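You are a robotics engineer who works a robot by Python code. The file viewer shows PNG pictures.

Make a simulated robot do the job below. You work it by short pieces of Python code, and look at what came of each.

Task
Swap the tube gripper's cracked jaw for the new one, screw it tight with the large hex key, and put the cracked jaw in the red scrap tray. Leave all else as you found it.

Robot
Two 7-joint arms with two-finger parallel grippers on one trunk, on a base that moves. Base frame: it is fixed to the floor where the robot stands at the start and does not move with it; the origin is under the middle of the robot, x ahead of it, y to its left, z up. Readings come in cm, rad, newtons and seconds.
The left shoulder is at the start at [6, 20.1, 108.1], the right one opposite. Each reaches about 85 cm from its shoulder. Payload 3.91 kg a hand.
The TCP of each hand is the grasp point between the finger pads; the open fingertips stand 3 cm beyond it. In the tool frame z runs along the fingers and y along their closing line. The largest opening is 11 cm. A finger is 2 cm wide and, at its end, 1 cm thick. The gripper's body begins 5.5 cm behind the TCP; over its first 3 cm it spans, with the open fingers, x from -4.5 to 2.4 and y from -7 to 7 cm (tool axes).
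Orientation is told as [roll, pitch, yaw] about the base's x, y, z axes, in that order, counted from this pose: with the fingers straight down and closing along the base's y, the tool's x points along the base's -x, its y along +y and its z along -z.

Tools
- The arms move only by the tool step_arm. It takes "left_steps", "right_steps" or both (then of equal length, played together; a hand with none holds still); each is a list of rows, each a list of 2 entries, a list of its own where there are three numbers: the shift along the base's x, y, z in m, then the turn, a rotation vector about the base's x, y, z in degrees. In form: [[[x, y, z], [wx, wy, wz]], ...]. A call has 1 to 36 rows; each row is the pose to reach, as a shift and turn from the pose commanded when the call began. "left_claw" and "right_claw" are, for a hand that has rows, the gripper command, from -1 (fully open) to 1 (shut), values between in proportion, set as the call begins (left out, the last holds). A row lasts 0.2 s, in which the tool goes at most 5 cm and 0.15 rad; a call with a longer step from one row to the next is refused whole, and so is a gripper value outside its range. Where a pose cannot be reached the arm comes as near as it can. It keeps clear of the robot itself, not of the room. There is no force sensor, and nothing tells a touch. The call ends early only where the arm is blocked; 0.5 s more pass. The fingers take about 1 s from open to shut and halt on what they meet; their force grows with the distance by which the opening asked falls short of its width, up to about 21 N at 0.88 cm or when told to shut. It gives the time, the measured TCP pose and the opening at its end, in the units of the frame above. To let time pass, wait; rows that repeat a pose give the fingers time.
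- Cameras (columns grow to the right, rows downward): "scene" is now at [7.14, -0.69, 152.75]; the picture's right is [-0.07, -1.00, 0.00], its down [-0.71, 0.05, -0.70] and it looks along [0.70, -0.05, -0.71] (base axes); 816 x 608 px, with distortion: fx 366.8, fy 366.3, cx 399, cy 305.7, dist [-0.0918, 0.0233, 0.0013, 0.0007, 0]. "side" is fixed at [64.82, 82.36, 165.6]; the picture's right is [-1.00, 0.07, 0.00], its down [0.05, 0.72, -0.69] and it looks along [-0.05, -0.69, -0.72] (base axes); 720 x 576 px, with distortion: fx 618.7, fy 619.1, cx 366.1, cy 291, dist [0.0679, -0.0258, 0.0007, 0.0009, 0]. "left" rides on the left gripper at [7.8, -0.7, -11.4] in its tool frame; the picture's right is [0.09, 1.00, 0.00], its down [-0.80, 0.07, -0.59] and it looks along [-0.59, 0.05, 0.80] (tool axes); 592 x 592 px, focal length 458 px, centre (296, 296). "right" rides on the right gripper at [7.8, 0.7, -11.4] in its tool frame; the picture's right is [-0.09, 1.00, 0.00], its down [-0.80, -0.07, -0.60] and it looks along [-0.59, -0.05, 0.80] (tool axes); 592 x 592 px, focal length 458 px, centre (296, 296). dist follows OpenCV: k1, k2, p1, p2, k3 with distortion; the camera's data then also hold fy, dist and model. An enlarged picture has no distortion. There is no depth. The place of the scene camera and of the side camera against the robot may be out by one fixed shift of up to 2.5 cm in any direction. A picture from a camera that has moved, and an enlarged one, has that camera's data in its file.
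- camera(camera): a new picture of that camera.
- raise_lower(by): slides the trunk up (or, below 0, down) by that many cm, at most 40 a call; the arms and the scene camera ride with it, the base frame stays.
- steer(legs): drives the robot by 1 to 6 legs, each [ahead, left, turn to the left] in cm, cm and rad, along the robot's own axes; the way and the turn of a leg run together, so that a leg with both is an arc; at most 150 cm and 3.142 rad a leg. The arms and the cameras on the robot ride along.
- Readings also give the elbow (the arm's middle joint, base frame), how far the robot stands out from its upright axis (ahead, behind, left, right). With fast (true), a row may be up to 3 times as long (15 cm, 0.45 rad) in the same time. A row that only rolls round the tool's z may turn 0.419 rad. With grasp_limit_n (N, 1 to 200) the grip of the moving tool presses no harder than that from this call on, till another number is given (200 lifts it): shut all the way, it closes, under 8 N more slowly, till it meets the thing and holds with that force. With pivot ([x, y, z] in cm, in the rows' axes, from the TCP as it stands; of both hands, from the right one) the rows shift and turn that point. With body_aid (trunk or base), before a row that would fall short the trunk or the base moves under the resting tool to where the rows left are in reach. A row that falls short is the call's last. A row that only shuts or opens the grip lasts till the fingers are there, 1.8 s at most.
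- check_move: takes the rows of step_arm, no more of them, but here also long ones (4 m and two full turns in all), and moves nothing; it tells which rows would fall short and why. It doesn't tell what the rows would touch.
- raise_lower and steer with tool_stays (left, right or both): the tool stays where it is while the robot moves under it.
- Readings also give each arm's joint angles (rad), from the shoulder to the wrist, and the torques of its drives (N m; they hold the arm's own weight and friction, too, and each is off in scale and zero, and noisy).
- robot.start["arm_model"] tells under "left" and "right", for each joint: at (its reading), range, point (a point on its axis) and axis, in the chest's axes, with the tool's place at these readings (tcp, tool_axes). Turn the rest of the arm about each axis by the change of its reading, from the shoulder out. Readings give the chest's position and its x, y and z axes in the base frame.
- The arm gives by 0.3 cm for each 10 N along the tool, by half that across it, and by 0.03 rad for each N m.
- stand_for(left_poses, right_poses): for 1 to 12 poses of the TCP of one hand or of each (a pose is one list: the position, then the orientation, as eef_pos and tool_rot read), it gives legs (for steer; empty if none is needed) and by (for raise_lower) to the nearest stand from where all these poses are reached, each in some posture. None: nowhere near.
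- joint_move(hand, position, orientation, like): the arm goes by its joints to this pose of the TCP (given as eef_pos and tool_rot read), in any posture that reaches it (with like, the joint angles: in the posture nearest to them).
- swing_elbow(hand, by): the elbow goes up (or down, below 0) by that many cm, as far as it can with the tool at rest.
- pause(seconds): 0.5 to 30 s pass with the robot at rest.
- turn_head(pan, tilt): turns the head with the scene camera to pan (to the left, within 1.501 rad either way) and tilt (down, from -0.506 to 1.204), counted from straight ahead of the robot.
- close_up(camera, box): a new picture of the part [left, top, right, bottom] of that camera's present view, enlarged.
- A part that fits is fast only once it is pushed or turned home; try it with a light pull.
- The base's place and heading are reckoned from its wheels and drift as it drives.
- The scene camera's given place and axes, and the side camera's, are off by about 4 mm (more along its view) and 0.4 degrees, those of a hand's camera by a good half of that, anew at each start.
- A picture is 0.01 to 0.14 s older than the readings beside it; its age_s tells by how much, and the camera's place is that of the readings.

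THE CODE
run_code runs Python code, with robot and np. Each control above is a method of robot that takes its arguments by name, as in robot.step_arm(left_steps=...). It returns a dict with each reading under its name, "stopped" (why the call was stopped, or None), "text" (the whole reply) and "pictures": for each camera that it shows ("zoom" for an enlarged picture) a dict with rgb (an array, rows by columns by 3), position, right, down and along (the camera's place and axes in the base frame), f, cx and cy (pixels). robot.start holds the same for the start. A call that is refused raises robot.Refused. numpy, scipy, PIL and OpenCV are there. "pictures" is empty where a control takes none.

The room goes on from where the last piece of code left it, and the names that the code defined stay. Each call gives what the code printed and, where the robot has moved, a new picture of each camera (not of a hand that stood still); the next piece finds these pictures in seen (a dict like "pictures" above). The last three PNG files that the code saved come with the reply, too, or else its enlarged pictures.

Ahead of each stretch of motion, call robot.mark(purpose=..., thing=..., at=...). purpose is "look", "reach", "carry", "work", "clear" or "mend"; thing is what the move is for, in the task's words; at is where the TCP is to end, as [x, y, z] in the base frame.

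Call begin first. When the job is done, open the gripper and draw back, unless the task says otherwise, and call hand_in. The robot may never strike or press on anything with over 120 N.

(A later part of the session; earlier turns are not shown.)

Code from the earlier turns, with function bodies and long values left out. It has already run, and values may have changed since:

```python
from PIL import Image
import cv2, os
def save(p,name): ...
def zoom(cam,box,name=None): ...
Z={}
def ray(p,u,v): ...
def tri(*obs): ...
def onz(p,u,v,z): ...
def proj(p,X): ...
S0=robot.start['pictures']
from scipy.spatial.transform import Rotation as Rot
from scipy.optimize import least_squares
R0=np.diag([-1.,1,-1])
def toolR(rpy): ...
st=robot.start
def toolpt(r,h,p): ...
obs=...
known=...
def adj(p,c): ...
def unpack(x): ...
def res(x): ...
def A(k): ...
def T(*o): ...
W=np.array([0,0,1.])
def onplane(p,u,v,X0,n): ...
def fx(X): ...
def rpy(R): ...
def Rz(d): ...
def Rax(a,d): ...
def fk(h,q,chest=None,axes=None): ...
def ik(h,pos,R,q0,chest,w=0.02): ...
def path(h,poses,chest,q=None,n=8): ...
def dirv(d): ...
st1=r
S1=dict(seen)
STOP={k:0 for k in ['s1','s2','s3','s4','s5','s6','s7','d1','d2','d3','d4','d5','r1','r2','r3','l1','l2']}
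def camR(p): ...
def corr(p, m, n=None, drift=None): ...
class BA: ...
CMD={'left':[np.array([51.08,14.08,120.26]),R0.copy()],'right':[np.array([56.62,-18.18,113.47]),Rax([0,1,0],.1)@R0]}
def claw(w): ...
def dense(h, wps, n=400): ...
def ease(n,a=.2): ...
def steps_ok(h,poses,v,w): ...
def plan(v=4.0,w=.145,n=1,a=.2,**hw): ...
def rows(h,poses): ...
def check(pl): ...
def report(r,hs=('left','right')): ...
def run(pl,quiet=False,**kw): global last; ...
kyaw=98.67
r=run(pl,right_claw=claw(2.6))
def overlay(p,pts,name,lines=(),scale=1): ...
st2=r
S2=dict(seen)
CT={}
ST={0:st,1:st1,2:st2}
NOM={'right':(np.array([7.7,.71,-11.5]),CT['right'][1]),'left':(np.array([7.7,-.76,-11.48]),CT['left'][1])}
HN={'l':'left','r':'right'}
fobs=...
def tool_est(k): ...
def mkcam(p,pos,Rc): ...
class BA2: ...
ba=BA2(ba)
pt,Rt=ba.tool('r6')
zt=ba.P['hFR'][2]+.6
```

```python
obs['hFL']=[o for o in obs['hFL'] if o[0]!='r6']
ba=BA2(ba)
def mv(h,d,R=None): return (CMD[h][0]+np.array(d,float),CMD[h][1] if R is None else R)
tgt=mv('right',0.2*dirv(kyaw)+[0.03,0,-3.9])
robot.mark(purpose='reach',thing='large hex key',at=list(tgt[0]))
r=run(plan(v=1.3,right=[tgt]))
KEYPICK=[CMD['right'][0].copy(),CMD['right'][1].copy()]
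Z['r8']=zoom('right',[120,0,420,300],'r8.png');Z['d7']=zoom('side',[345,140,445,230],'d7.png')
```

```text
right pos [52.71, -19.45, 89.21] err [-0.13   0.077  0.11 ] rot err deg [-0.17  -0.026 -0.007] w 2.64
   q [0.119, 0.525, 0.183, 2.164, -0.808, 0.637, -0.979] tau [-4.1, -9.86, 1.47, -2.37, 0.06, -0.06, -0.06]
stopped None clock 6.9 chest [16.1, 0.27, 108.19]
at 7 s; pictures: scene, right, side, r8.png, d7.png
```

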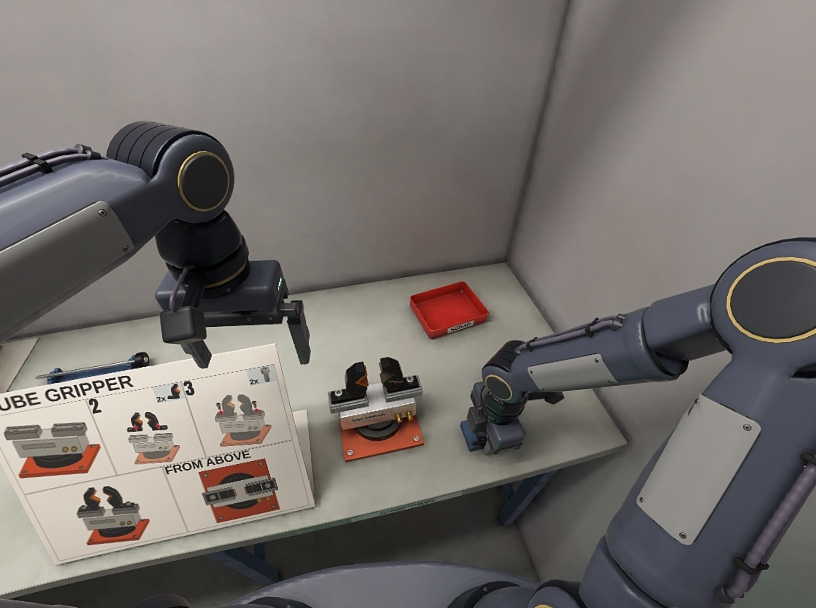

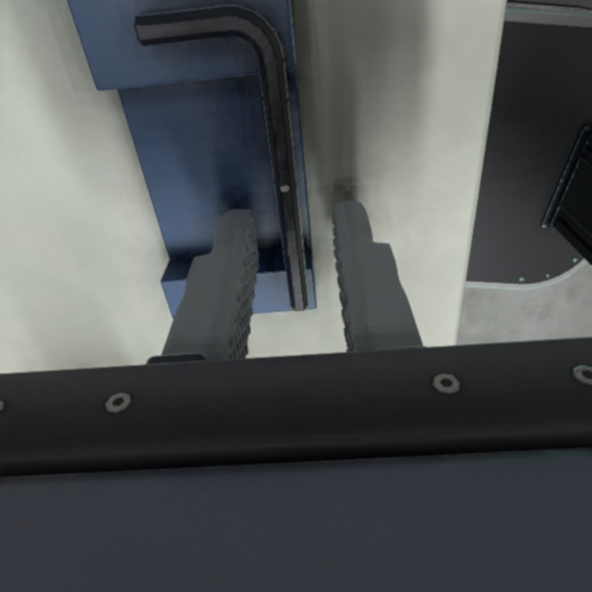

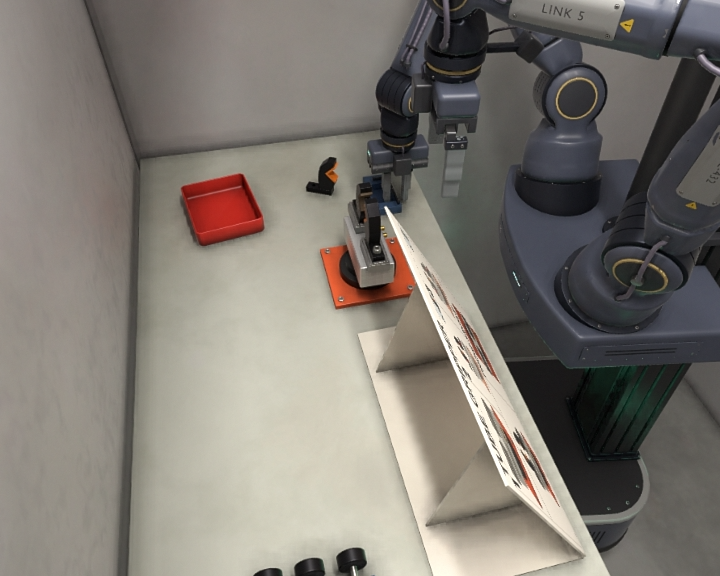

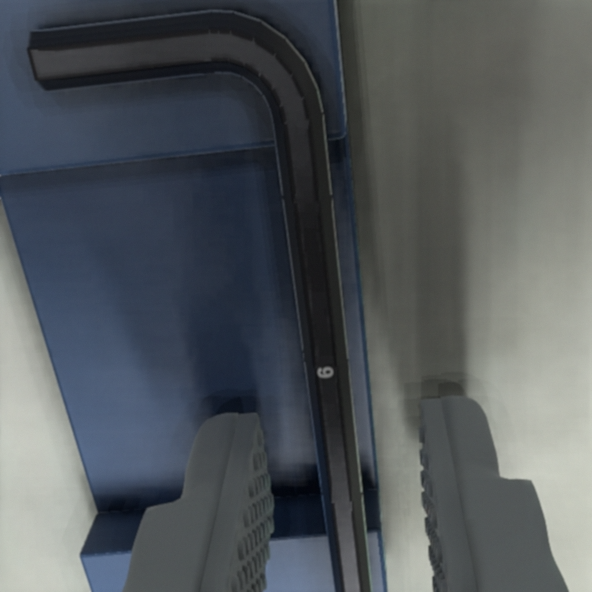

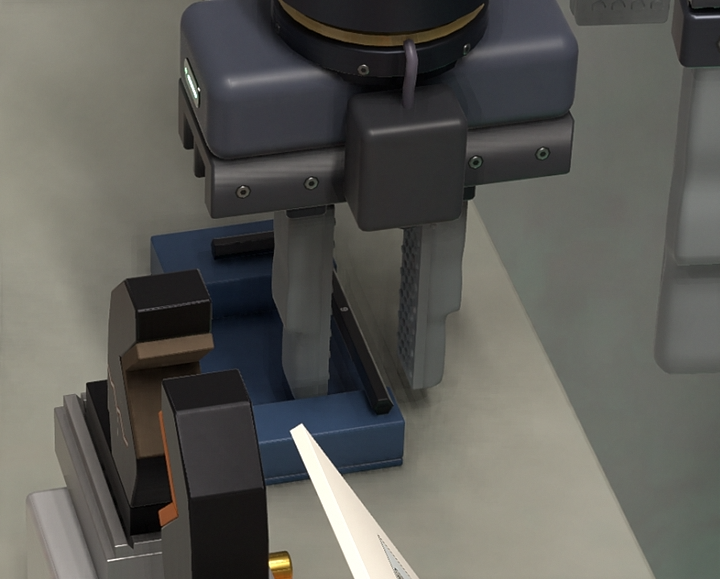

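```python
robot.mark(purpose='reach',thing='large hex key',at=list(CMD['right'][0]))
def grip(h,c,**kw): return run({h:[tuple(CMD[h])]},**{h+'_claw':c},**kw)
r=grip('right',1)
Z['r9']=zoom('right',[120,0,420,300],'r9.png')
```

```text
right pos [52.74, -19.42, 89.09] err [-0.1    0.107 -0.01 ] rot err deg [-0.17  -0.026 -0.007] w 0.59
   q [0.119, 0.527, 0.182, 2.164, -0.81, 0.635, -0.977] tau [-3.61, -10.52, 1.74, -2.5, 0.11, 0.01, -0.09]
stopped None clock 7.9 chest [16.09, 0.27, 108.19]
at 8 s; pictures: scene, right, side, r9.png
```

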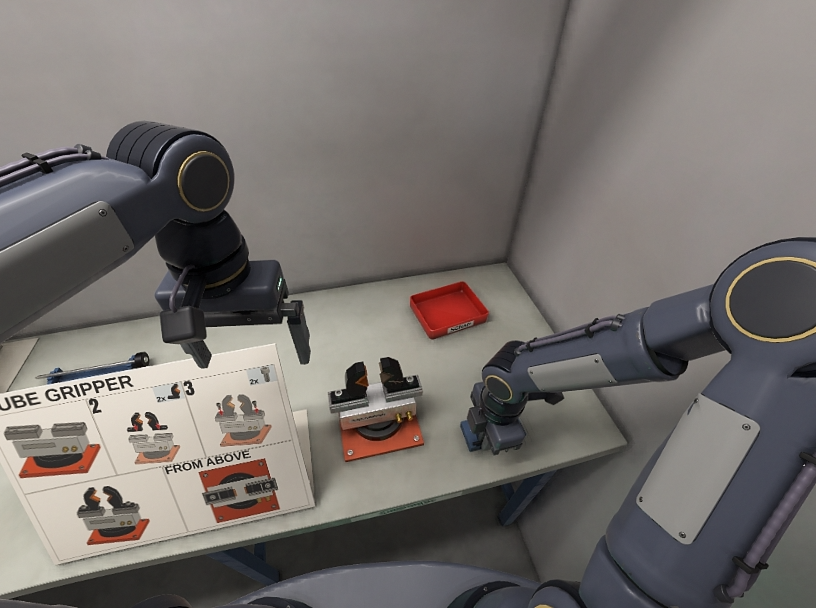

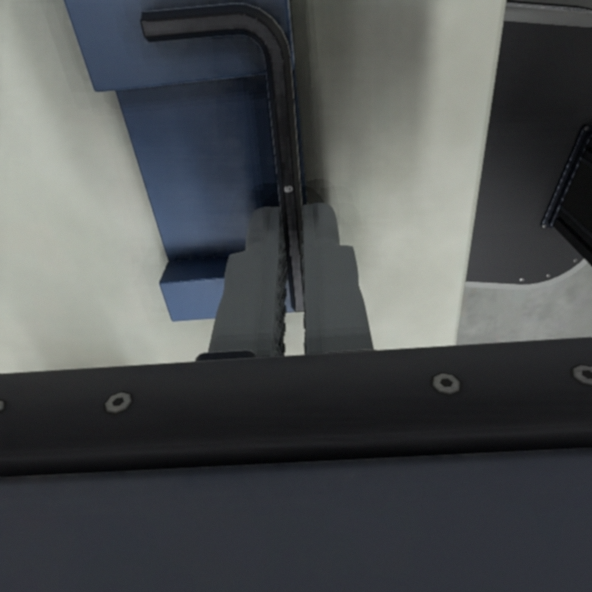

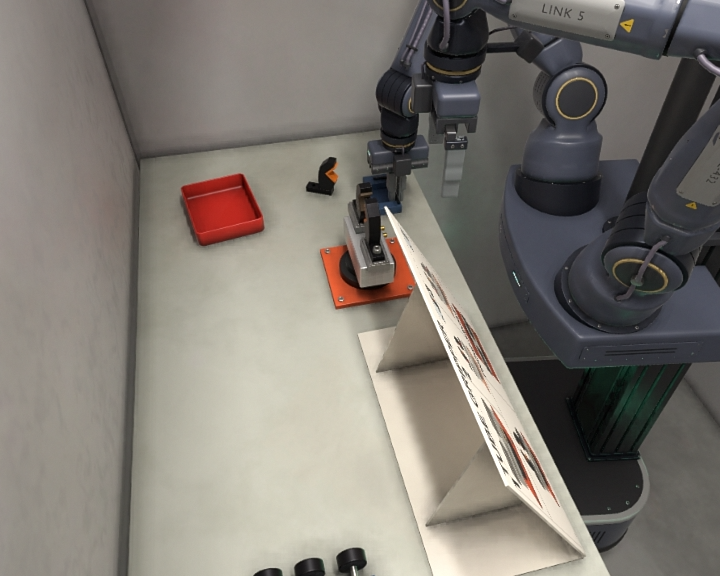

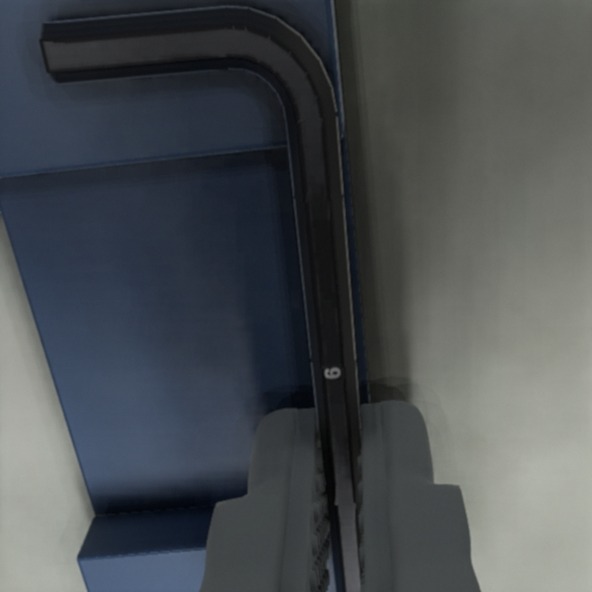

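```python
KEYPICK_Z=Z['r9']
KC=np.array([50.,-8,112.5])
Rg=Rax([1,0,0],55)@R0;Rr=Rax([1,0,0],-35)@R0
kc_g=np.array([6.45,0,2.15]);kc_r=np.array([4.1,0,2.1])
Pg=KC-Rg@kc_g;Pr=KC-Rr@kc_r
p0,Ra=CMD['right']
def slerp(Ra,Rb,t): return Rot.from_rotvec(t*Rot.from_matrix(Rb@Ra.T).as_rotvec()).as_matrix()@Ra
wr=[(p0+[0,0,3],Ra),(p0+[1,1,14],slerp(Ra,Rg,.3)),(Pg,Rg)]
wl=[(Pr-Rr@np.array([0,0,3.5]),Rr)]
pl=plan(left=wl,right=wr);print(len(pl['left']));check(pl)
for i in range(0,len(pl['left']),2): print(pl['left'][i][0],pl['right'][i][0],np.degrees(rpy(pl['right'][i][1])))
```

```text
17
every row is in reach
[ 51.142  13.694 120.195] [ 52.84  -19.527  90.342] [ 0.    0.   98.67]
[ 51.448  11.781 119.873] [ 52.943 -19.442  95.373] [ 3.162 -3.271 91.946]
[ 51.863   9.187 119.437] [ 53.508 -18.919 100.867] [10.476 -8.504 78.083]
[ 52.279   6.592 119.001] [ 54.064 -18.165 104.544] [ 18.947 -11.786  63.477]
[ 52.694   3.997 118.565] [ 54.582 -16.978 107.704] [ 28.057 -12.82   48.421]
[ 53.109   1.403 118.128] [ 55.115 -15.325 110.458] [ 37.123 -11.504  33.396]
[ 53.524  -1.192 117.692] [ 55.662 -13.25  112.525] [45.478 -7.967 18.869]
[ 53.916  -3.635 117.281] [ 56.194 -10.951 113.594] [52.249 -2.888  5.884]
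[ 54.1    -4.788 117.087] [ 56.45   -9.761 113.733] [55.  0. -0.]
at 8 s; pictures: scene, side
```

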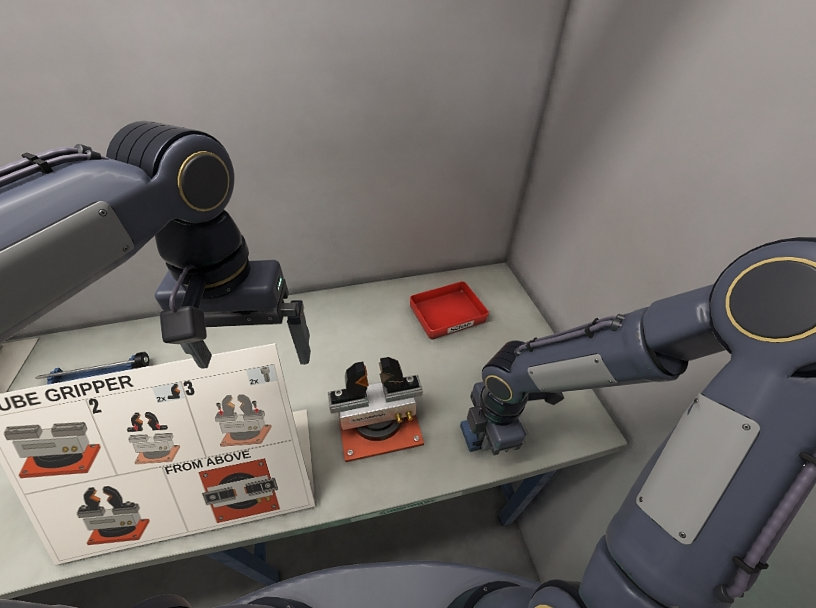

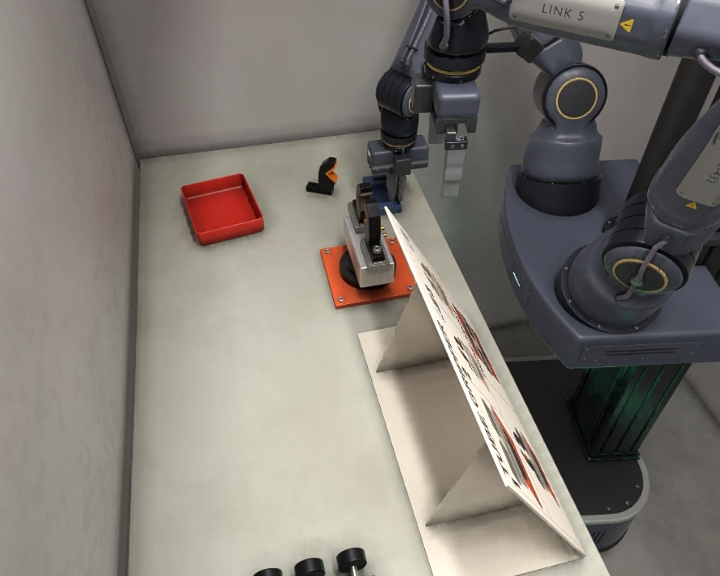

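```python
pl2={'left':pl['left']+[(Pr,Rr)],'right':pl['right']+[(Pg,Rg)]};check(pl2)
robot.mark(purpose='carry',thing='large hex key',at=list(Pg))
r=run(pl,left_claw=claw(2.2))
ST[3]=r
Z['r10']=zoom('right',[120,0,420,300],'r10.png');Z['l6']=zoom('left',[150,20,450,320],'l6.png');STOP['r10']=STOP['l6']=3
```

```text
every row is in reach
left pos [54.04, -4.63, 117.13] err [-0.06   0.158  0.043] rot err deg [ 0.107  0.286 -0.115] w 2.24
   q [-0.538, 0.298, 0.065, 1.688, 0.232, 1.025, 0.485] tau [-3.36, -8.57, 2.08, -6.43, 0.5, -0.28, 0.02]
right pos [56.4, -9.95, 113.96] err [-0.05  -0.189  0.227] rot err deg [-0.11   0.172 -0.114] w 0.59
   q [0.25, 0.201, 0.281, 1.854, 0.611, 1.155, -0.243] tau [-3.07, -8.87, 2.12, -5.23, 1.03, 0.26, -0.07]
stopped None clock 12.3 chest [16.09, 0.24, 108.19]
at 12 s; pictures: scene, right, left, side, r10.png, l6.png
```

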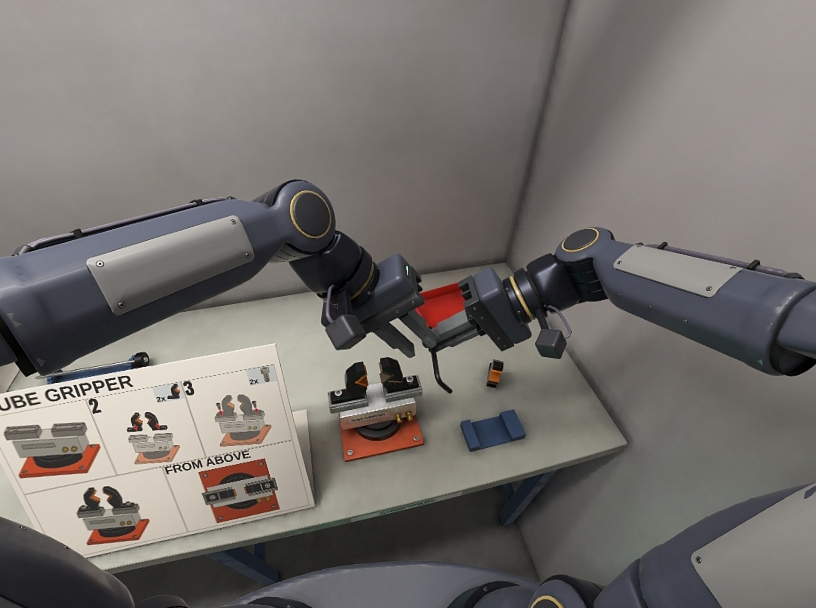

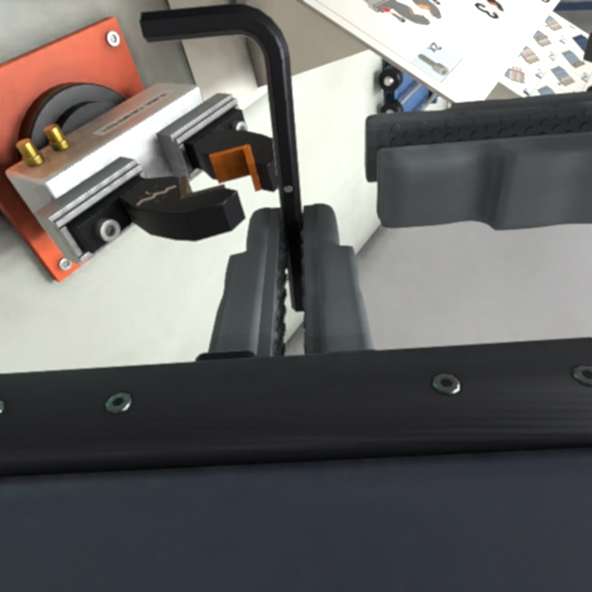

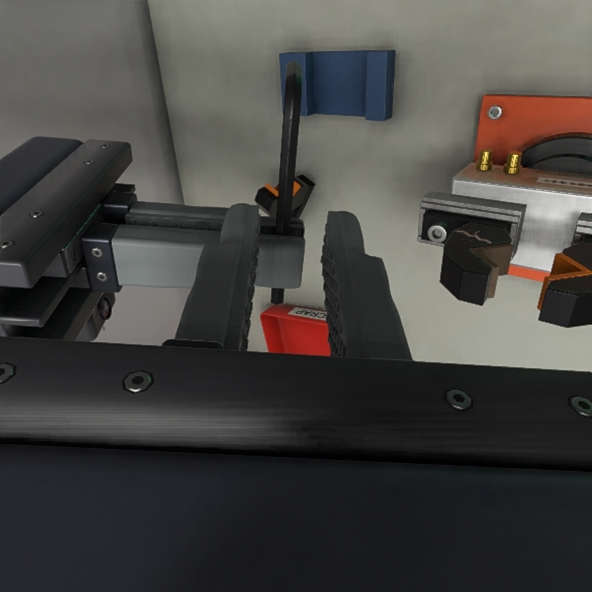

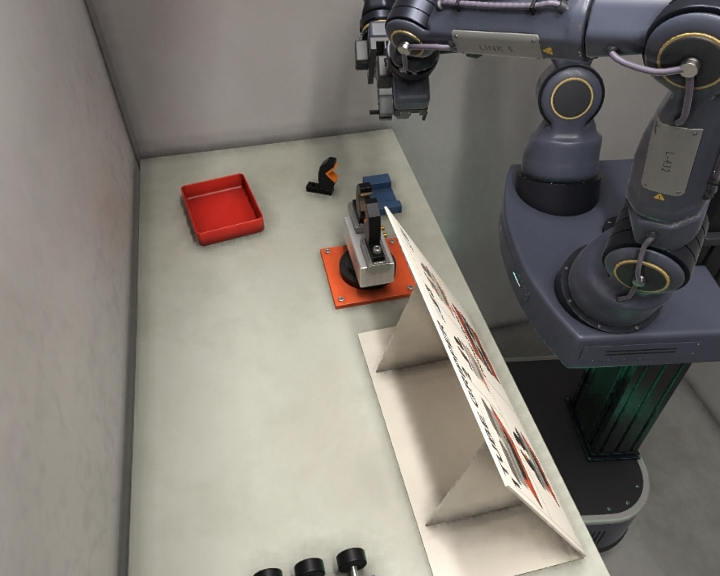

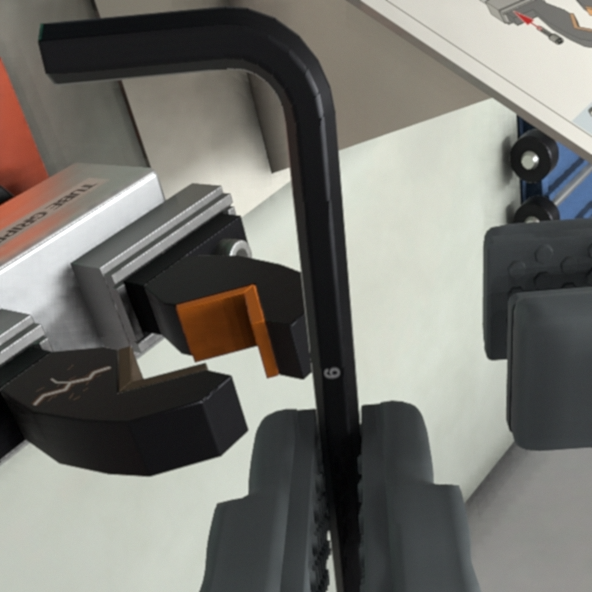

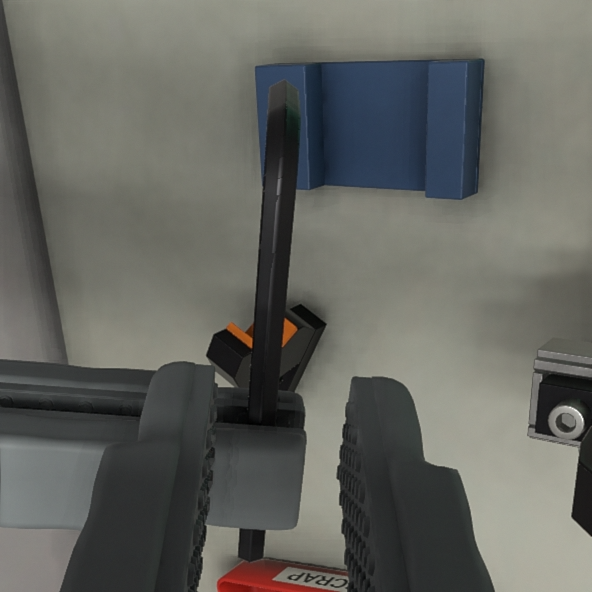

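```python
Z['l7']=zoom('left',[400,90,560,250],'l7.png');Z['r11']=zoom('right',[30,170,140,280],'r11.png');Z['s12']=zoom('scene',[385,300,475,400],'s12.png')
STOP['l7']=STOP['r11']=STOP['s12']=3
pl_,Rl_=ba.tool('l6');pr_,Rr_=ba.tool('r10')
print('rel rot',np.degrees(Rot.from_matrix(Rl_.T@Rr_@Rg.T@Rr).as_rotvec()))
for a in [(263,424),(274,250),(281,150),(250,556)]:
    X=onplane(ba.cam('l6'),*a,pr_+Rr_@[0,.34,0],Rr_[:,1]);print(a,'in left',Rl_.T@(X-pl_),'in right',Rr_.T@(X-pr_))
for a in [(332,373),(313,150),(44,55),(200,42)]:
    X=onplane(ba.cam('r10'),*a,pr_+Rr_@[0,0,1.85],Rr_[:,2]);print(a,'in left',Rl_.T@(X-pl_),'in right',Rr_.T@(X-pr_))
```

```text
rel rot [ 0.18  -0.034  0.111]
(263, 424) in left [-1.334 -0.247  5.185] in right [1.019 0.34  2.17 ]
(274, 250) in left [ 2.277 -0.295  5.187] in right [4.63  0.34  2.115]
(281, 150) in left [ 4.004 -0.307  5.188] in right [6.357 0.34  2.1  ]
(250, 556) in left [-4.765 -0.308  5.183] in right [-2.412  0.34   2.115]
(332, 373) in left [-0.324 -0.566  5.529] in right [ 2.029 -0.004  1.85 ]
(313, 150) in left [ 2.826 -0.56   5.482] in right [5.178 0.044 1.85 ]
(44, 55) in left [ 4.202 -0.568  8.731] in right [ 6.556 -3.204  1.85 ]
(200, 42) in left [ 4.175 -0.561  6.753] in right [ 6.528 -1.226  1.85 ]
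at 12 s; pictures: l7.png, r11.png, s12.png
```

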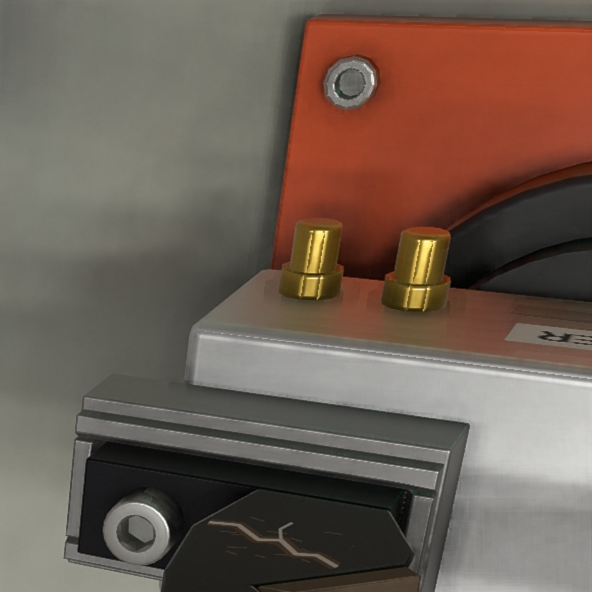

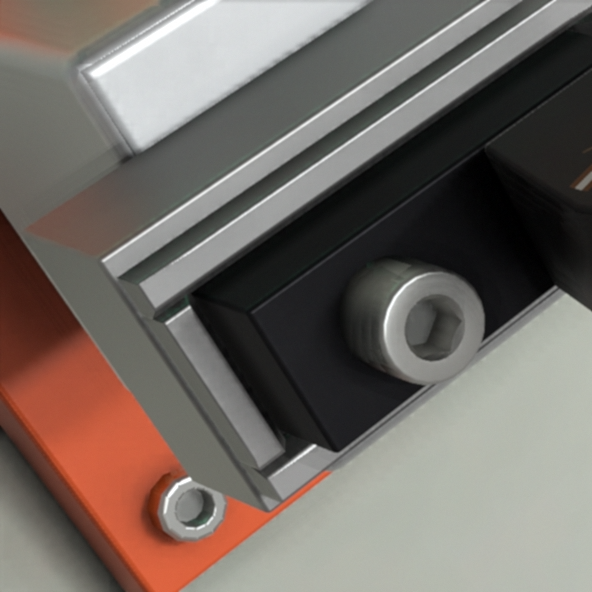

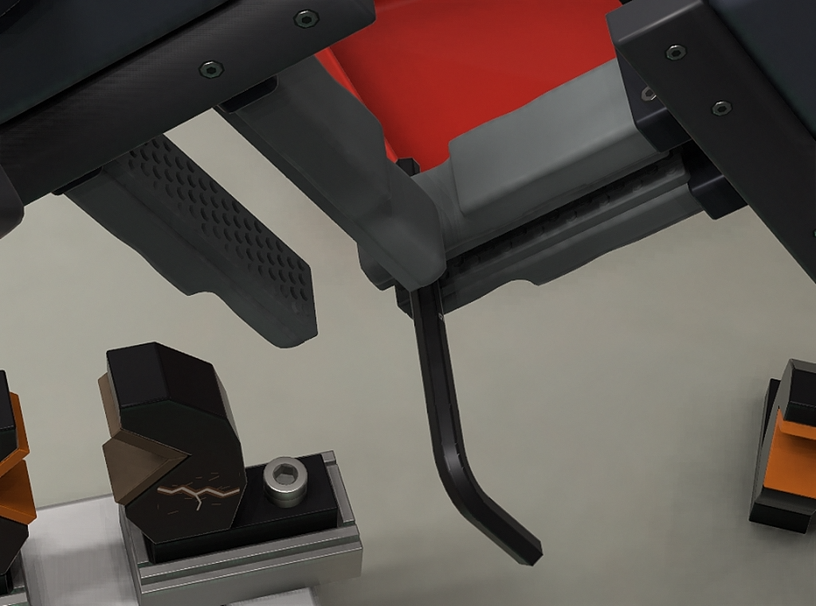

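```python
Rl=CMD['left'][1]
t1=mv('left',Rl@np.array([0.03,-0.27,1.6]));t2=mv('left',Rl@np.array([0.03,-0.29,3.5]))
robot.mark(purpose='reach',thing='large hex key',at=list(t2[0]))
r=run(plan(v=1.2,left=[t1,t2]));ST[4]=r
Z['r12']=zoom('right',[120,0,420,300],'r12.png');Z['l8']=zoom('left',[170,40,410,280],'l8.png');STOP['r12']=STOP['l8']=4
def keyinleft(k,pts,z):
    c=mkcam(Z[k],*ba.mount('left'))
    for a in pts: print(a,onplane(c,*a,np.array([0,0,z]),np.array([0,0,1.])))
```

```text
left pos [53.82, -7.08, 114.51] err [-0.25  -0.047  0.123] rot err deg [ 0.107  0.286 -0.115] w 2.24
   q [-0.559, 0.356, 0.075, 1.723, 0.234, 0.927, 0.496] tau [-3.88, -8.44, 2.25, -6.84, 0.46, -0.39, 0.02]
stopped None clock 13.6 chest [16.1, 0.24, 108.19]
at 14 s; pictures: scene, left, side, r12.png, l8.png
```

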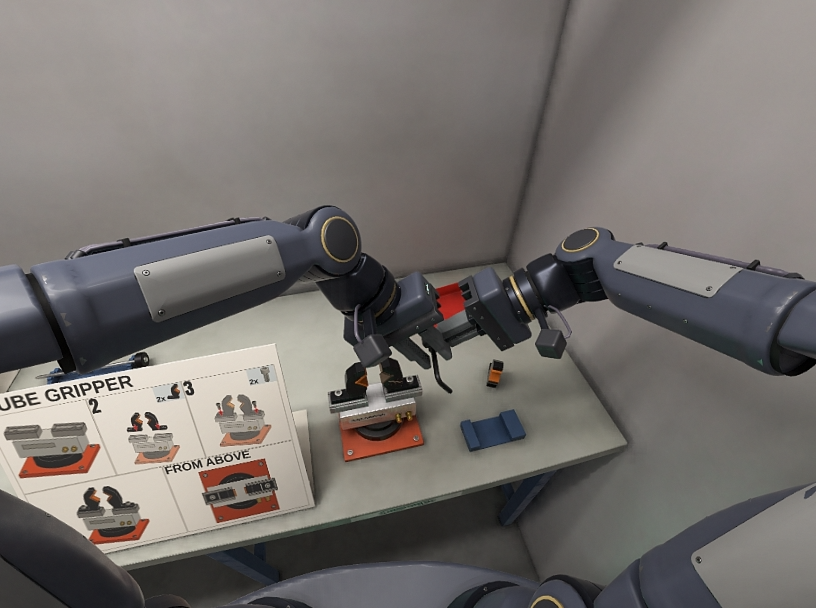

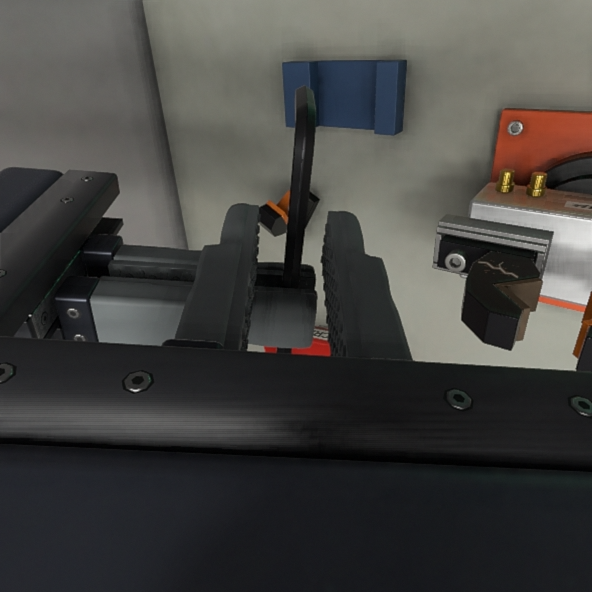

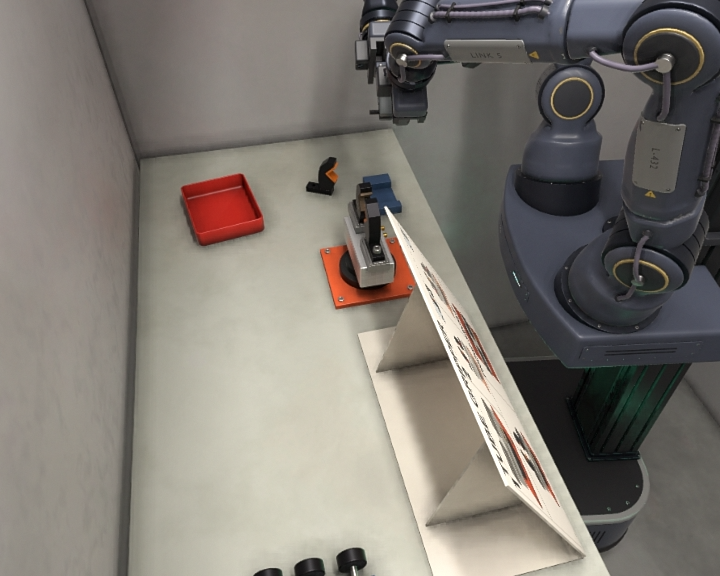

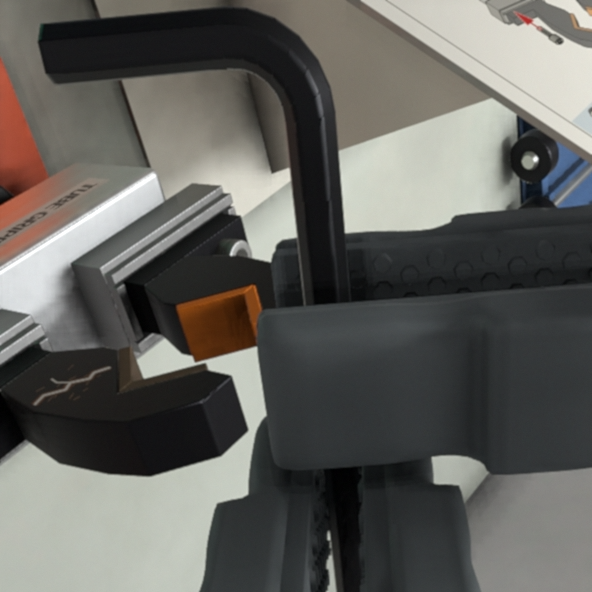

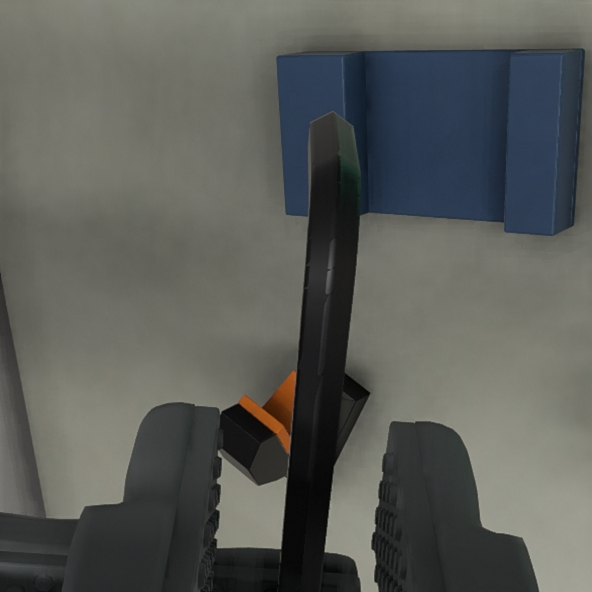

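```python
keyinleft('l8',[(300.5,585),(312,450),(323.5,320)],2.1)
cL=mkcam(Z['l8'],*ba.mount('left'))
print('tip vertex',onplane(cL,334,112,np.array([0,0,5.35]),W))
pl_,Rl_=ba.tool('l8');pr_,Rr_=ba.tool('r12')
for p in [(6.5,0,2.12),(6.54,-3.2,2.12),(1,0,2.12)]: print(Rl_.T@(pr_+Rr_@np.array(p)-pl_))
```

```text
(300.5, 585) [-1.309  0.116  2.1  ]
(312, 450) [0.845 0.095 2.1  ]
(323.5, 320) [2.624 0.083 2.1  ]
tip vertex [4.343 0.107 5.35 ]
[3.98  0.114 2.004]
[4.019 0.105 5.204]
[-1.52   0.106  2.003]
at 14 s; pictures: none, as the robot has not moved
```

```python
t=mv('left',Rl@np.array([-0.05,0.1,0]))
robot.mark(purpose='reach',thing='large hex key',at=list(t[0]))
r=run({'left':[t]*4},left_claw=1)
HAND_L=[CMD['left'][0].copy(),CMD['left'][1].copy()];HAND_R=[CMD['right'][0].copy(),CMD['right'][1].copy()]
Z['r13']=zoom('right',[120,0,420,300],'r13.png');Z['l9']=zoom('left',[170,40,410,280],'l9.png');ST[5]=r;STOP['r13']=STOP['l9']=5
```

```text
left pos [53.98, -7.04, 114.52] err [-0.14  -0.089  0.191] rot err deg [ 0.165  0.229 -0.23 ] w 0.52
   q [-0.557, 0.36, 0.073, 1.719, 0.234, 0.929, 0.494] tau [-3.8, -9.21, 2.38, -6.85, 0.63, -0.42, -0.02]
stopped None clock 14.5 chest [16.1, 0.23, 108.19]
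at 15 s; pictures: scene, left, side, r13.png, l9.png
```

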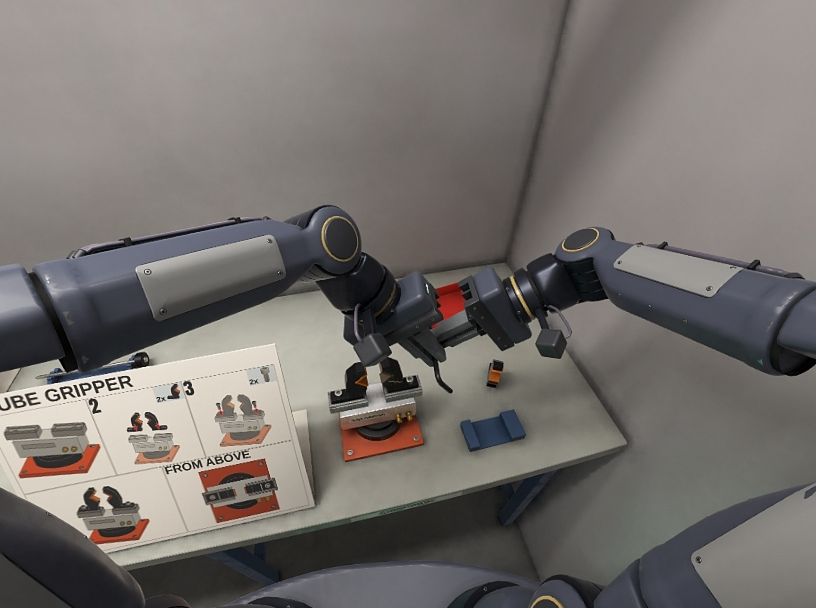

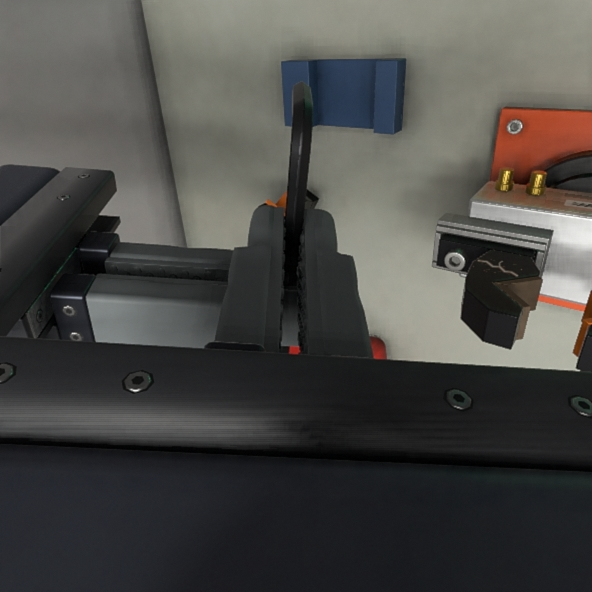

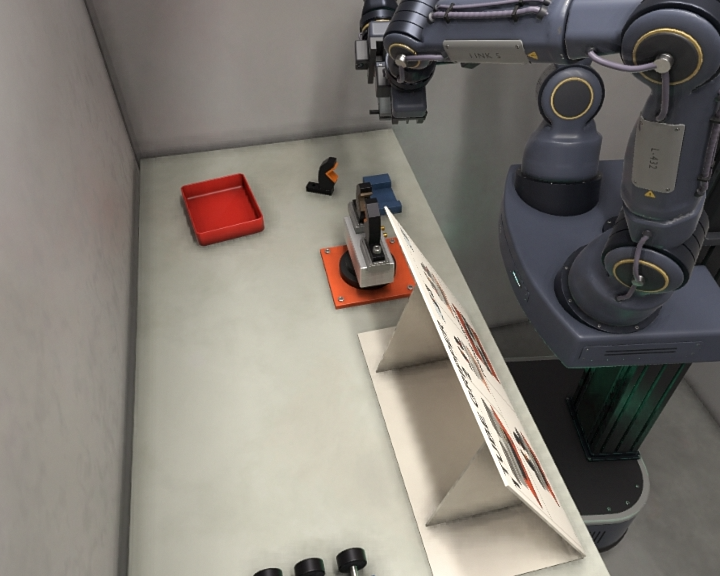

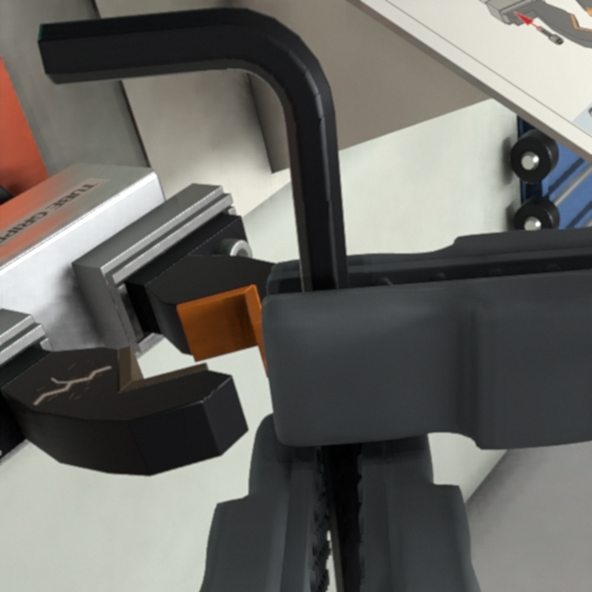

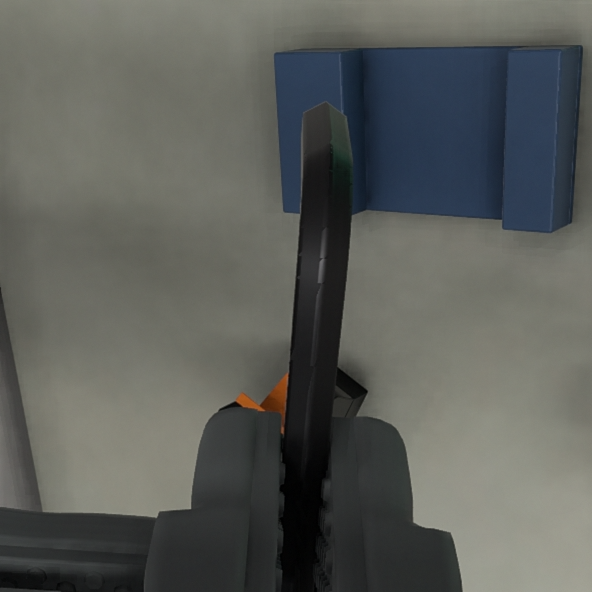

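```python
obs['Rscrew']+=[('l7',136.5,533),('r11',435,328),('s12',285,473)]
obs['NR']+=[('l7',351,82)]
obs['FR']+=[('r11',194,509)]
obs['pNR']+=[('l7',305,22)]
obs['brass']+=[('l7',319,225)]
obs['hFR']+=[('l6',266,188)] if False else []
obs['hNR']+=[('l6',256,67)]
obs['hNL']+=[('l6',467,61)]
obs['hFL']+=[('l6',461,198)]
ba=BA2(ba);ba.show()
def rect(c,X0,half=1.0,n=300,ex=(0,-1,0),ey=(-1,0,0)):
    # view from above: picture right = -y, picture down = -x
    g=np.linspace(-half,half,n);a,b=np.meshgrid(g,g)
    X=np.array(X0)+a[...,None]*np.array(ex,float)+b[...,None]*np.array(ey,float)-c['position']
    zc=X@c['along'];mx=(c['cx']+c['f']*(X@c['right'])/zc).astype(np.float32);my=(c['cy']+c['f']*(X@c['down'])/zc).astype(np.float32)
    return cv2.remap(c['rgb'],mx,my,cv2.INTER_CUBIC)
SC=ba.P['Rscrew'].copy()
ims=[rect(ba.cam(k),SC,.8,400) for k in('r4','r11','l7','s12')]
Image.fromarray(np.vstack([np.hstack(ims[:2]),np.hstack(ims[2:])])).save('a.png')
```

```text
40.70710678217603 shift [ 0.914 -0.978 -0.495] drift [-0.17   0.134 -0.   ] finger [-0.03   0.082 -0.09 ]
s [-0.061  0.051 -0.01 ] [ 0.344 -0.178 -0.224]
d [-0.079 -0.075  0.056] [ 0.161 -0.067 -0.316]
l [0.019 0.224 0.104] [0.116 0.033 0.177]
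r [-0.055  0.01   0.267] [-0.058  0.037 -0.08 ]
NL [52.545  5.714 86.284] [0.5, 0.3, 0.7, 0.0, 0.8, 0.2]
NR [54.57  -6.689 86.306] [0.5, 0.8, 0.4, 1.2, 0.5, 1.3]
Lscrew [58.733  6.859 97.02 ] [0.4, 0.5, 0.4, 0.6, 1.7]
pNL [51.234  6.765 85.745] [1.6, 0.6, 1.7, 0.6, 2.2]
pNR [53.672 -8.023 85.903] [1.1, 2.5, 0.5, 0.8, 0.6, 1.9]
pFL [65.942  9.138 85.901] [0.3, 0.7, 1.3]
pFR [68.351 -5.573 85.929] [0.8, 1.2, 0.7]
mark [ 53.148 -21.52   87.453] [0.9, 1.3, 0.6, 1.0, 0.3, 0.5]
hFR [ 58.98  -26.701  86.756] [1.3, 1.3, 0.9, 0.5, 0.5]
hNR [ 53.557 -27.541  86.799] [0.3, 1.3, 1.5, 0.7, 0.1, 1.0]
hFL [ 57.15  -15.607  86.763] [1.4, 1.8, 0.6, 0.7, 1.1]
brass [56.385 -5.56  90.529] [1.7, 1.1, 1.0, 0.5]
Rscrew [60.863 -5.735 96.985] [0.8, 0.6, 1.1, 0.4, 0.5, 0.1]
FL [64.998  7.735 86.23 ] [0.1, 0.1]
FR [67.027 -4.705 86.298] [0.3, 1.2, 0.6]
jF1 [ 65.834 -22.92   85.069] [1.5, 1.3, 0.2, 0.4]
jT1 [ 65.78  -24.639  93.506] [1.8, 6.6]
jT2 [ 65.029 -22.607  93.358] [0.5, 0.6]
hNL [ 51.712 -16.52   86.818] [1.0, 0.7, 1.1, 0.8, 0.8]
hFR2 [ 58.492 -23.808  86.837] [0.3, 1.4, 0.8, 0.3]
finger res [[-0.7, -0.7], [0.9, 1.2], [-0.7, 1.0], [0.8, -2.4], [-0.9, 0.3], [-0.3, 0.1], [-1.4, 1.6], [0.8, -1.4], [0.5, -0.3], [1.1, 0.9]]
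at 15 s; pictures: a.png
```

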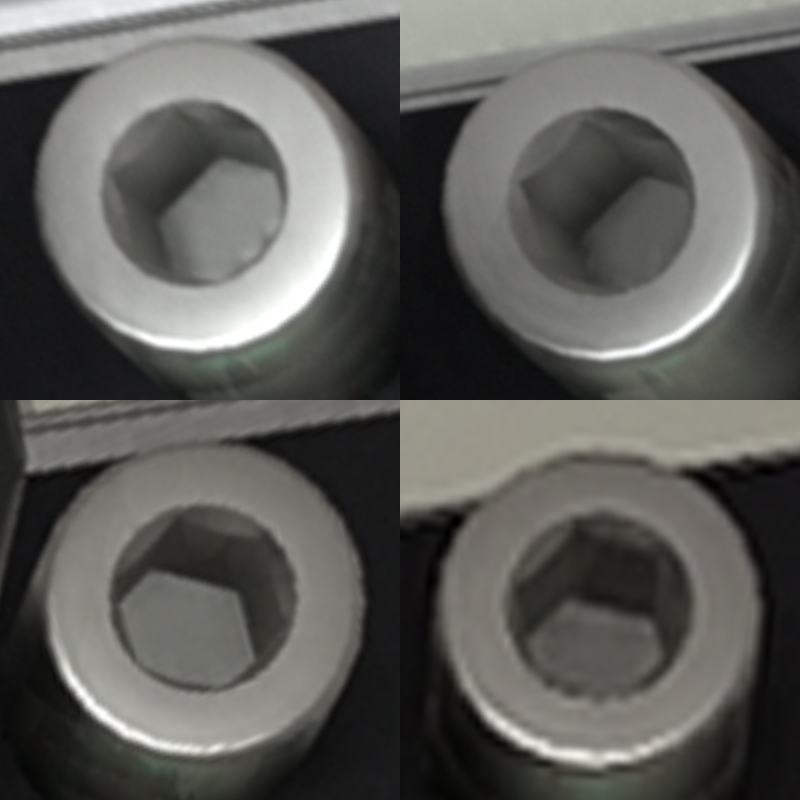

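```python
from scipy.spatial import cKDTree
fy=99.6;U=dirv(fy);V=dirv(fy-90)
def box(lo,hi,s=.5):
    ax=[np.linspace(a,b,max(2,int(np.ceil((b-a)/s))+1)) for a,b in zip(lo,hi)]
    G=np.stack(np.meshgrid(*ax,indexing='ij'),-1);m=np.zeros(G.shape[:3],bool)
    m[[0,-1]]=True;m[:,[0,-1]]=True;m[:,:,[0,-1]]=True
    return G[m]
def handpts(w):
    P=[box([-2.4,-6.5,-11],[2.4,6.5,-5.5],.7),box([-4.5,-1.7,-11],[-2.4,1.7,-5.5],.7),box([6.3,-2.6,-15],[11,2.6,-10],.8),box([-4.5,-4.5,-25],[4.5,4.5,-11],1.2)]
    for s in(-1,1):
        P+=[box([-1,w/2,0],[1,w/2+1.15,3],.25)*[1,s,1],box([-1.05,w/2,-5.5],[1.05,w/2+1.8,0],.25)*[1,s,1]]
    return np.vstack(P)
def keypts(kc): return np.vstack([box([kc[0]-9.2,-.3,kc[2]-.35],[kc[0],.3,kc[2]+.35],.2),box([kc[0]-.35,-.3,kc[2]],[kc[0]+.35,.3,kc[2]+3.2],.2)])
prof=np.array([(5.05,8.33),(3.61,8.3),(2.18,7.0),(1.61,5.34),(1.48,3.3),(1.92,1.2),(4.23,1.2),(5.3,3.1),(5.3,7.3),(5.05,8.33)])
def jawpts():
    e=np.vstack([np.linspace(prof[i],prof[i+1],12) for i in range(len(prof)-1)])
    P=[np.c_[e[:,0],np.full(len(e),v),e[:,1]] for v in np.linspace(-1,1,9)]
    return np.vstack(P+[box([-1.35,-1,0],[4.24,1,1.2],.25)])
JP=jawpts()
def place(P,o,yaw): return P@Rz(yaw).T+o
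J0=np.array([SC[0],SC[1],95.0])
bq=[np.array(p) for p in [(58.2,14.5,111.7),(50.7,55.8,111.4),(43.4,11.6,85.9)]]
board=np.array([bq[0]+a*(bq[1]-bq[0])+b*(bq[2]-bq[0]) for a in np.linspace(0,1,43) for b in np.linspace(0,1,31)])
NJ=np.array([69.45,-25.15,85.05]);njy=160.6
FIX=place(box([-.9,-2.5,-7],[13.7,2.5,-1.6],.5),J0,fy)
OBS={'jawR':place(JP,J0,fy),'jawL':place(JP,J0+12.77*U,fy+180),'board':board,'new':place(JP,NJ,njy),'fix':FIX}
def clear(pl,w,held={},skip=()):
    n=len(next(iter(pl.values())));out={}
    for i in range(n):
        P={}
        for h in('left','right'):
            p,R=pl[h][i] if h in pl else CMD[h]
            Q=handpts(w[h]);Q=np.vstack([Q,held[h]]) if h in held else Q
            P[h]=Q@R.T+p
        T_={h:cKDTree(P[h]) for h in P}
        out.setdefault('hands',[]).append(T_['left'].query(P['right'])[0].min())
        for h in pl:
            out.setdefault(h+'-table',[]).append(P[h][:,2].min()-85.05)
            for k,O in OBS.items():
                if k not in skip: out.setdefault(h+'-'+k,[]).append(T_[h].query(O)[0].min())
    for k,v in out.items():
        if min(v)<4: print(k,np.round(v,1).tolist())
KCL=np.array([4.06,0,2.0]);TIP=np.array([4.06,0,5.22])
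def keypose(yaw,h,S=None):
    R=Rz(yaw)@R0;return (SC if S is None else S)+[0,0,h]-R@TIP,R
def seq(h,wps,**k): return plan(**{h:wps},**k)[h]
def pad(h,poses,before,n): 
    L=[tuple(CMD[h])]*before+list(poses);return L+[L[-1]]*(n-len(L))
Rw=Rax(dirv(fy-90),30)@Rz(fy)@R0
WAIT=(SC-15.5*U+[0,0,6.5],Rw)
pg,Rg_=CMD['right']
sr=seq('right',[(pg-Rg_@[0,0,4],Rg_),(np.array([60,-20,113.]),slerp(Rg_,Rw,.45)),WAIT])
pl0,Rl0=CMD['left']
sl=seq('left',[(np.array([56.5,-6,113.5]),Rax([1,0,0],-15)@Rz(-50)@R0),(keypose(-165,0)[0]+[0,0,8.5],Rz(-135)@R0),keypose(-165,4),keypose(-165,1.2)])
n=max(len(sr)+3,len(sl)+8);pl={'left':pad('left',sl,8,n),'right':pad('right',sr,3,n)}
print(n,len(sl),len(sr));check(pl);clear(pl,{'left':.5,'right':4.5},{'left':keypts(KCL)})
print('right wrist',WAIT[0]-Rw@[0,0,20.5])
```

```text
33 25 16
every row is in reach
hands [0.2, 0.2, 0.2, 0.3, 0.8, 2.1, 3.5, 4.8, 5.6, 6.4, 6.9, 7.4, 7.9, 8.5, 9.5, 10.0, 9.6, 9.5, 9.5, 9.4, 9.5, 9.8, 10.2, 10.7, 10.4, 9.7, 9.1, 8.7, 8.4, 8.1, 7.7, 7.6, 7.6]
left-jawR [10.2, 10.2, 10.2, 10.2, 10.2, 10.2, 10.2, 10.2, 10.1, 9.9, 9.7, 9.4, 9.1, 8.6, 8.0, 7.2, 6.6, 6.1, 5.5, 5.0, 4.4, 4.0, 3.5, 3.2, 2.9, 2.6, 2.5, 2.3, 1.8, 1.5, 1.4, 1.2, 1.2]
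right wrist [ 65.157 -31.124 121.239]
at 15 s; pictures: scene, side
```

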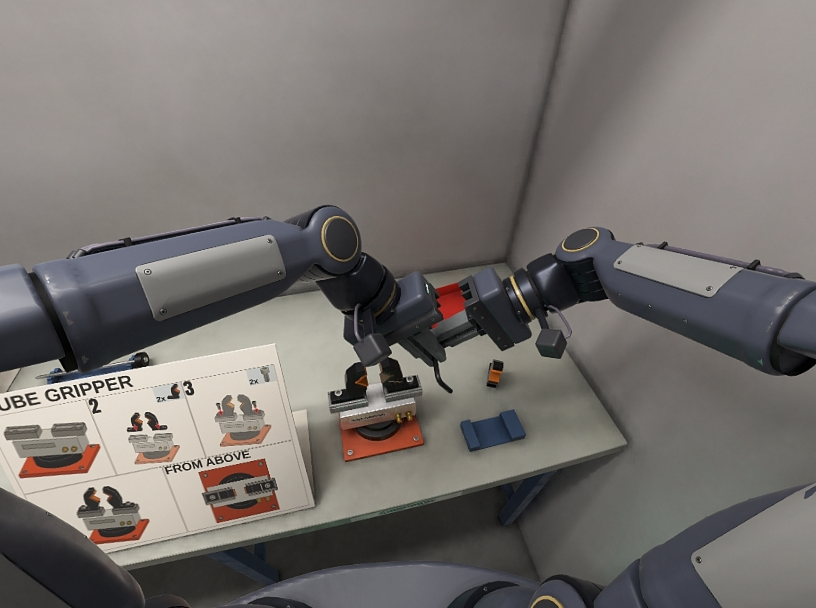

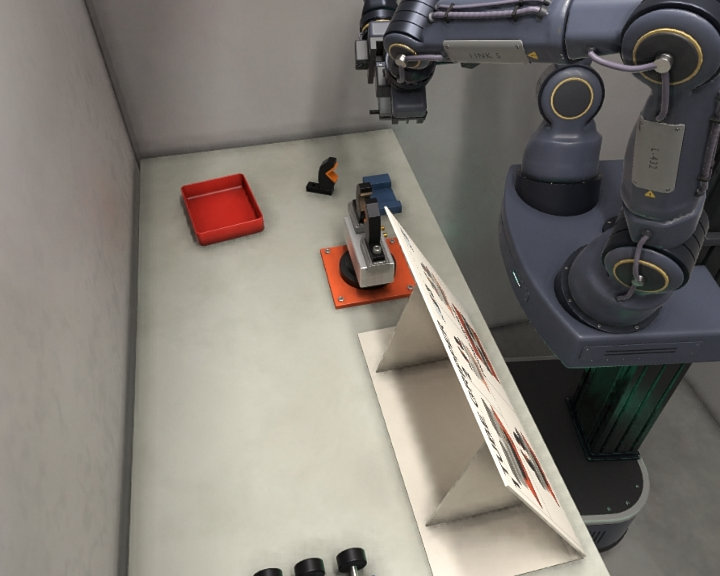

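```python
robot.mark(purpose='clear',thing='large hex key',at=list(CMD['right'][0]))
r=grip('right',claw(4.5))
n=max(len(sr),len(sl)+5);pl={'left':pad('left',sl,5,n),'right':pad('right',sr,0,n)}
robot.mark(purpose='carry',thing='large hex key',at=list(sl[-1][0]))
r=run(pl)
NS=[6]
def stop(r):
    NS[0]+=1;ST[NS[0]]=r;return NS[0]
def snap(c,box,name=None):
    k=c[0] if c!='side' else 'd';k=k+str(1+max(int(x[1:]) for x in Z if x[0]==k))
    Z[k]=zoom(c,[int(b) for b in box],name);STOP[k]=NS[0];return k
stop(r)
```

```text
right pos [56.43, -9.93, 114.01] err [-0.02  -0.169  0.277] rot err deg [-0.111  0.286  0.   ] w 4.49
   q [0.248, 0.202, 0.281, 1.852, 0.611, 1.157, -0.241] tau [-2.99, -9.21, 1.98, -5.06, 1.02, 0.24, -0.09]
stopped None clock 15.5 chest [16.1, 0.23, 108.19]
left pos [56.81, -6.86, 103.48] err [-0.131 -0.074  0.075] rot err deg [-0.17   0.192 -0.069] w 0.52
   q [-0.417, 0.766, 0.471, 1.538, -0.592, 1.237, -1.777] tau [-4.69, -13.96, 3.53, -5.49, 0.01, 0.0, -0.02]
right pos [63.28, -21.11, 103.63] err [-0.168 -0.092  0.145] rot err deg [ 0.265 -0.056 -0.02 ] w 4.49
   q [0.401, 0.49, 0.372, 1.56, -0.009, 1.213, -1.784] tau [-4.6, -13.82, 3.13, -4.44, 0.69, 0.03, -0.03]
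stopped None clock 22.5 chest [16.24, 0.08, 107.97]
at 23 s; pictures: scene, right, left, side
```

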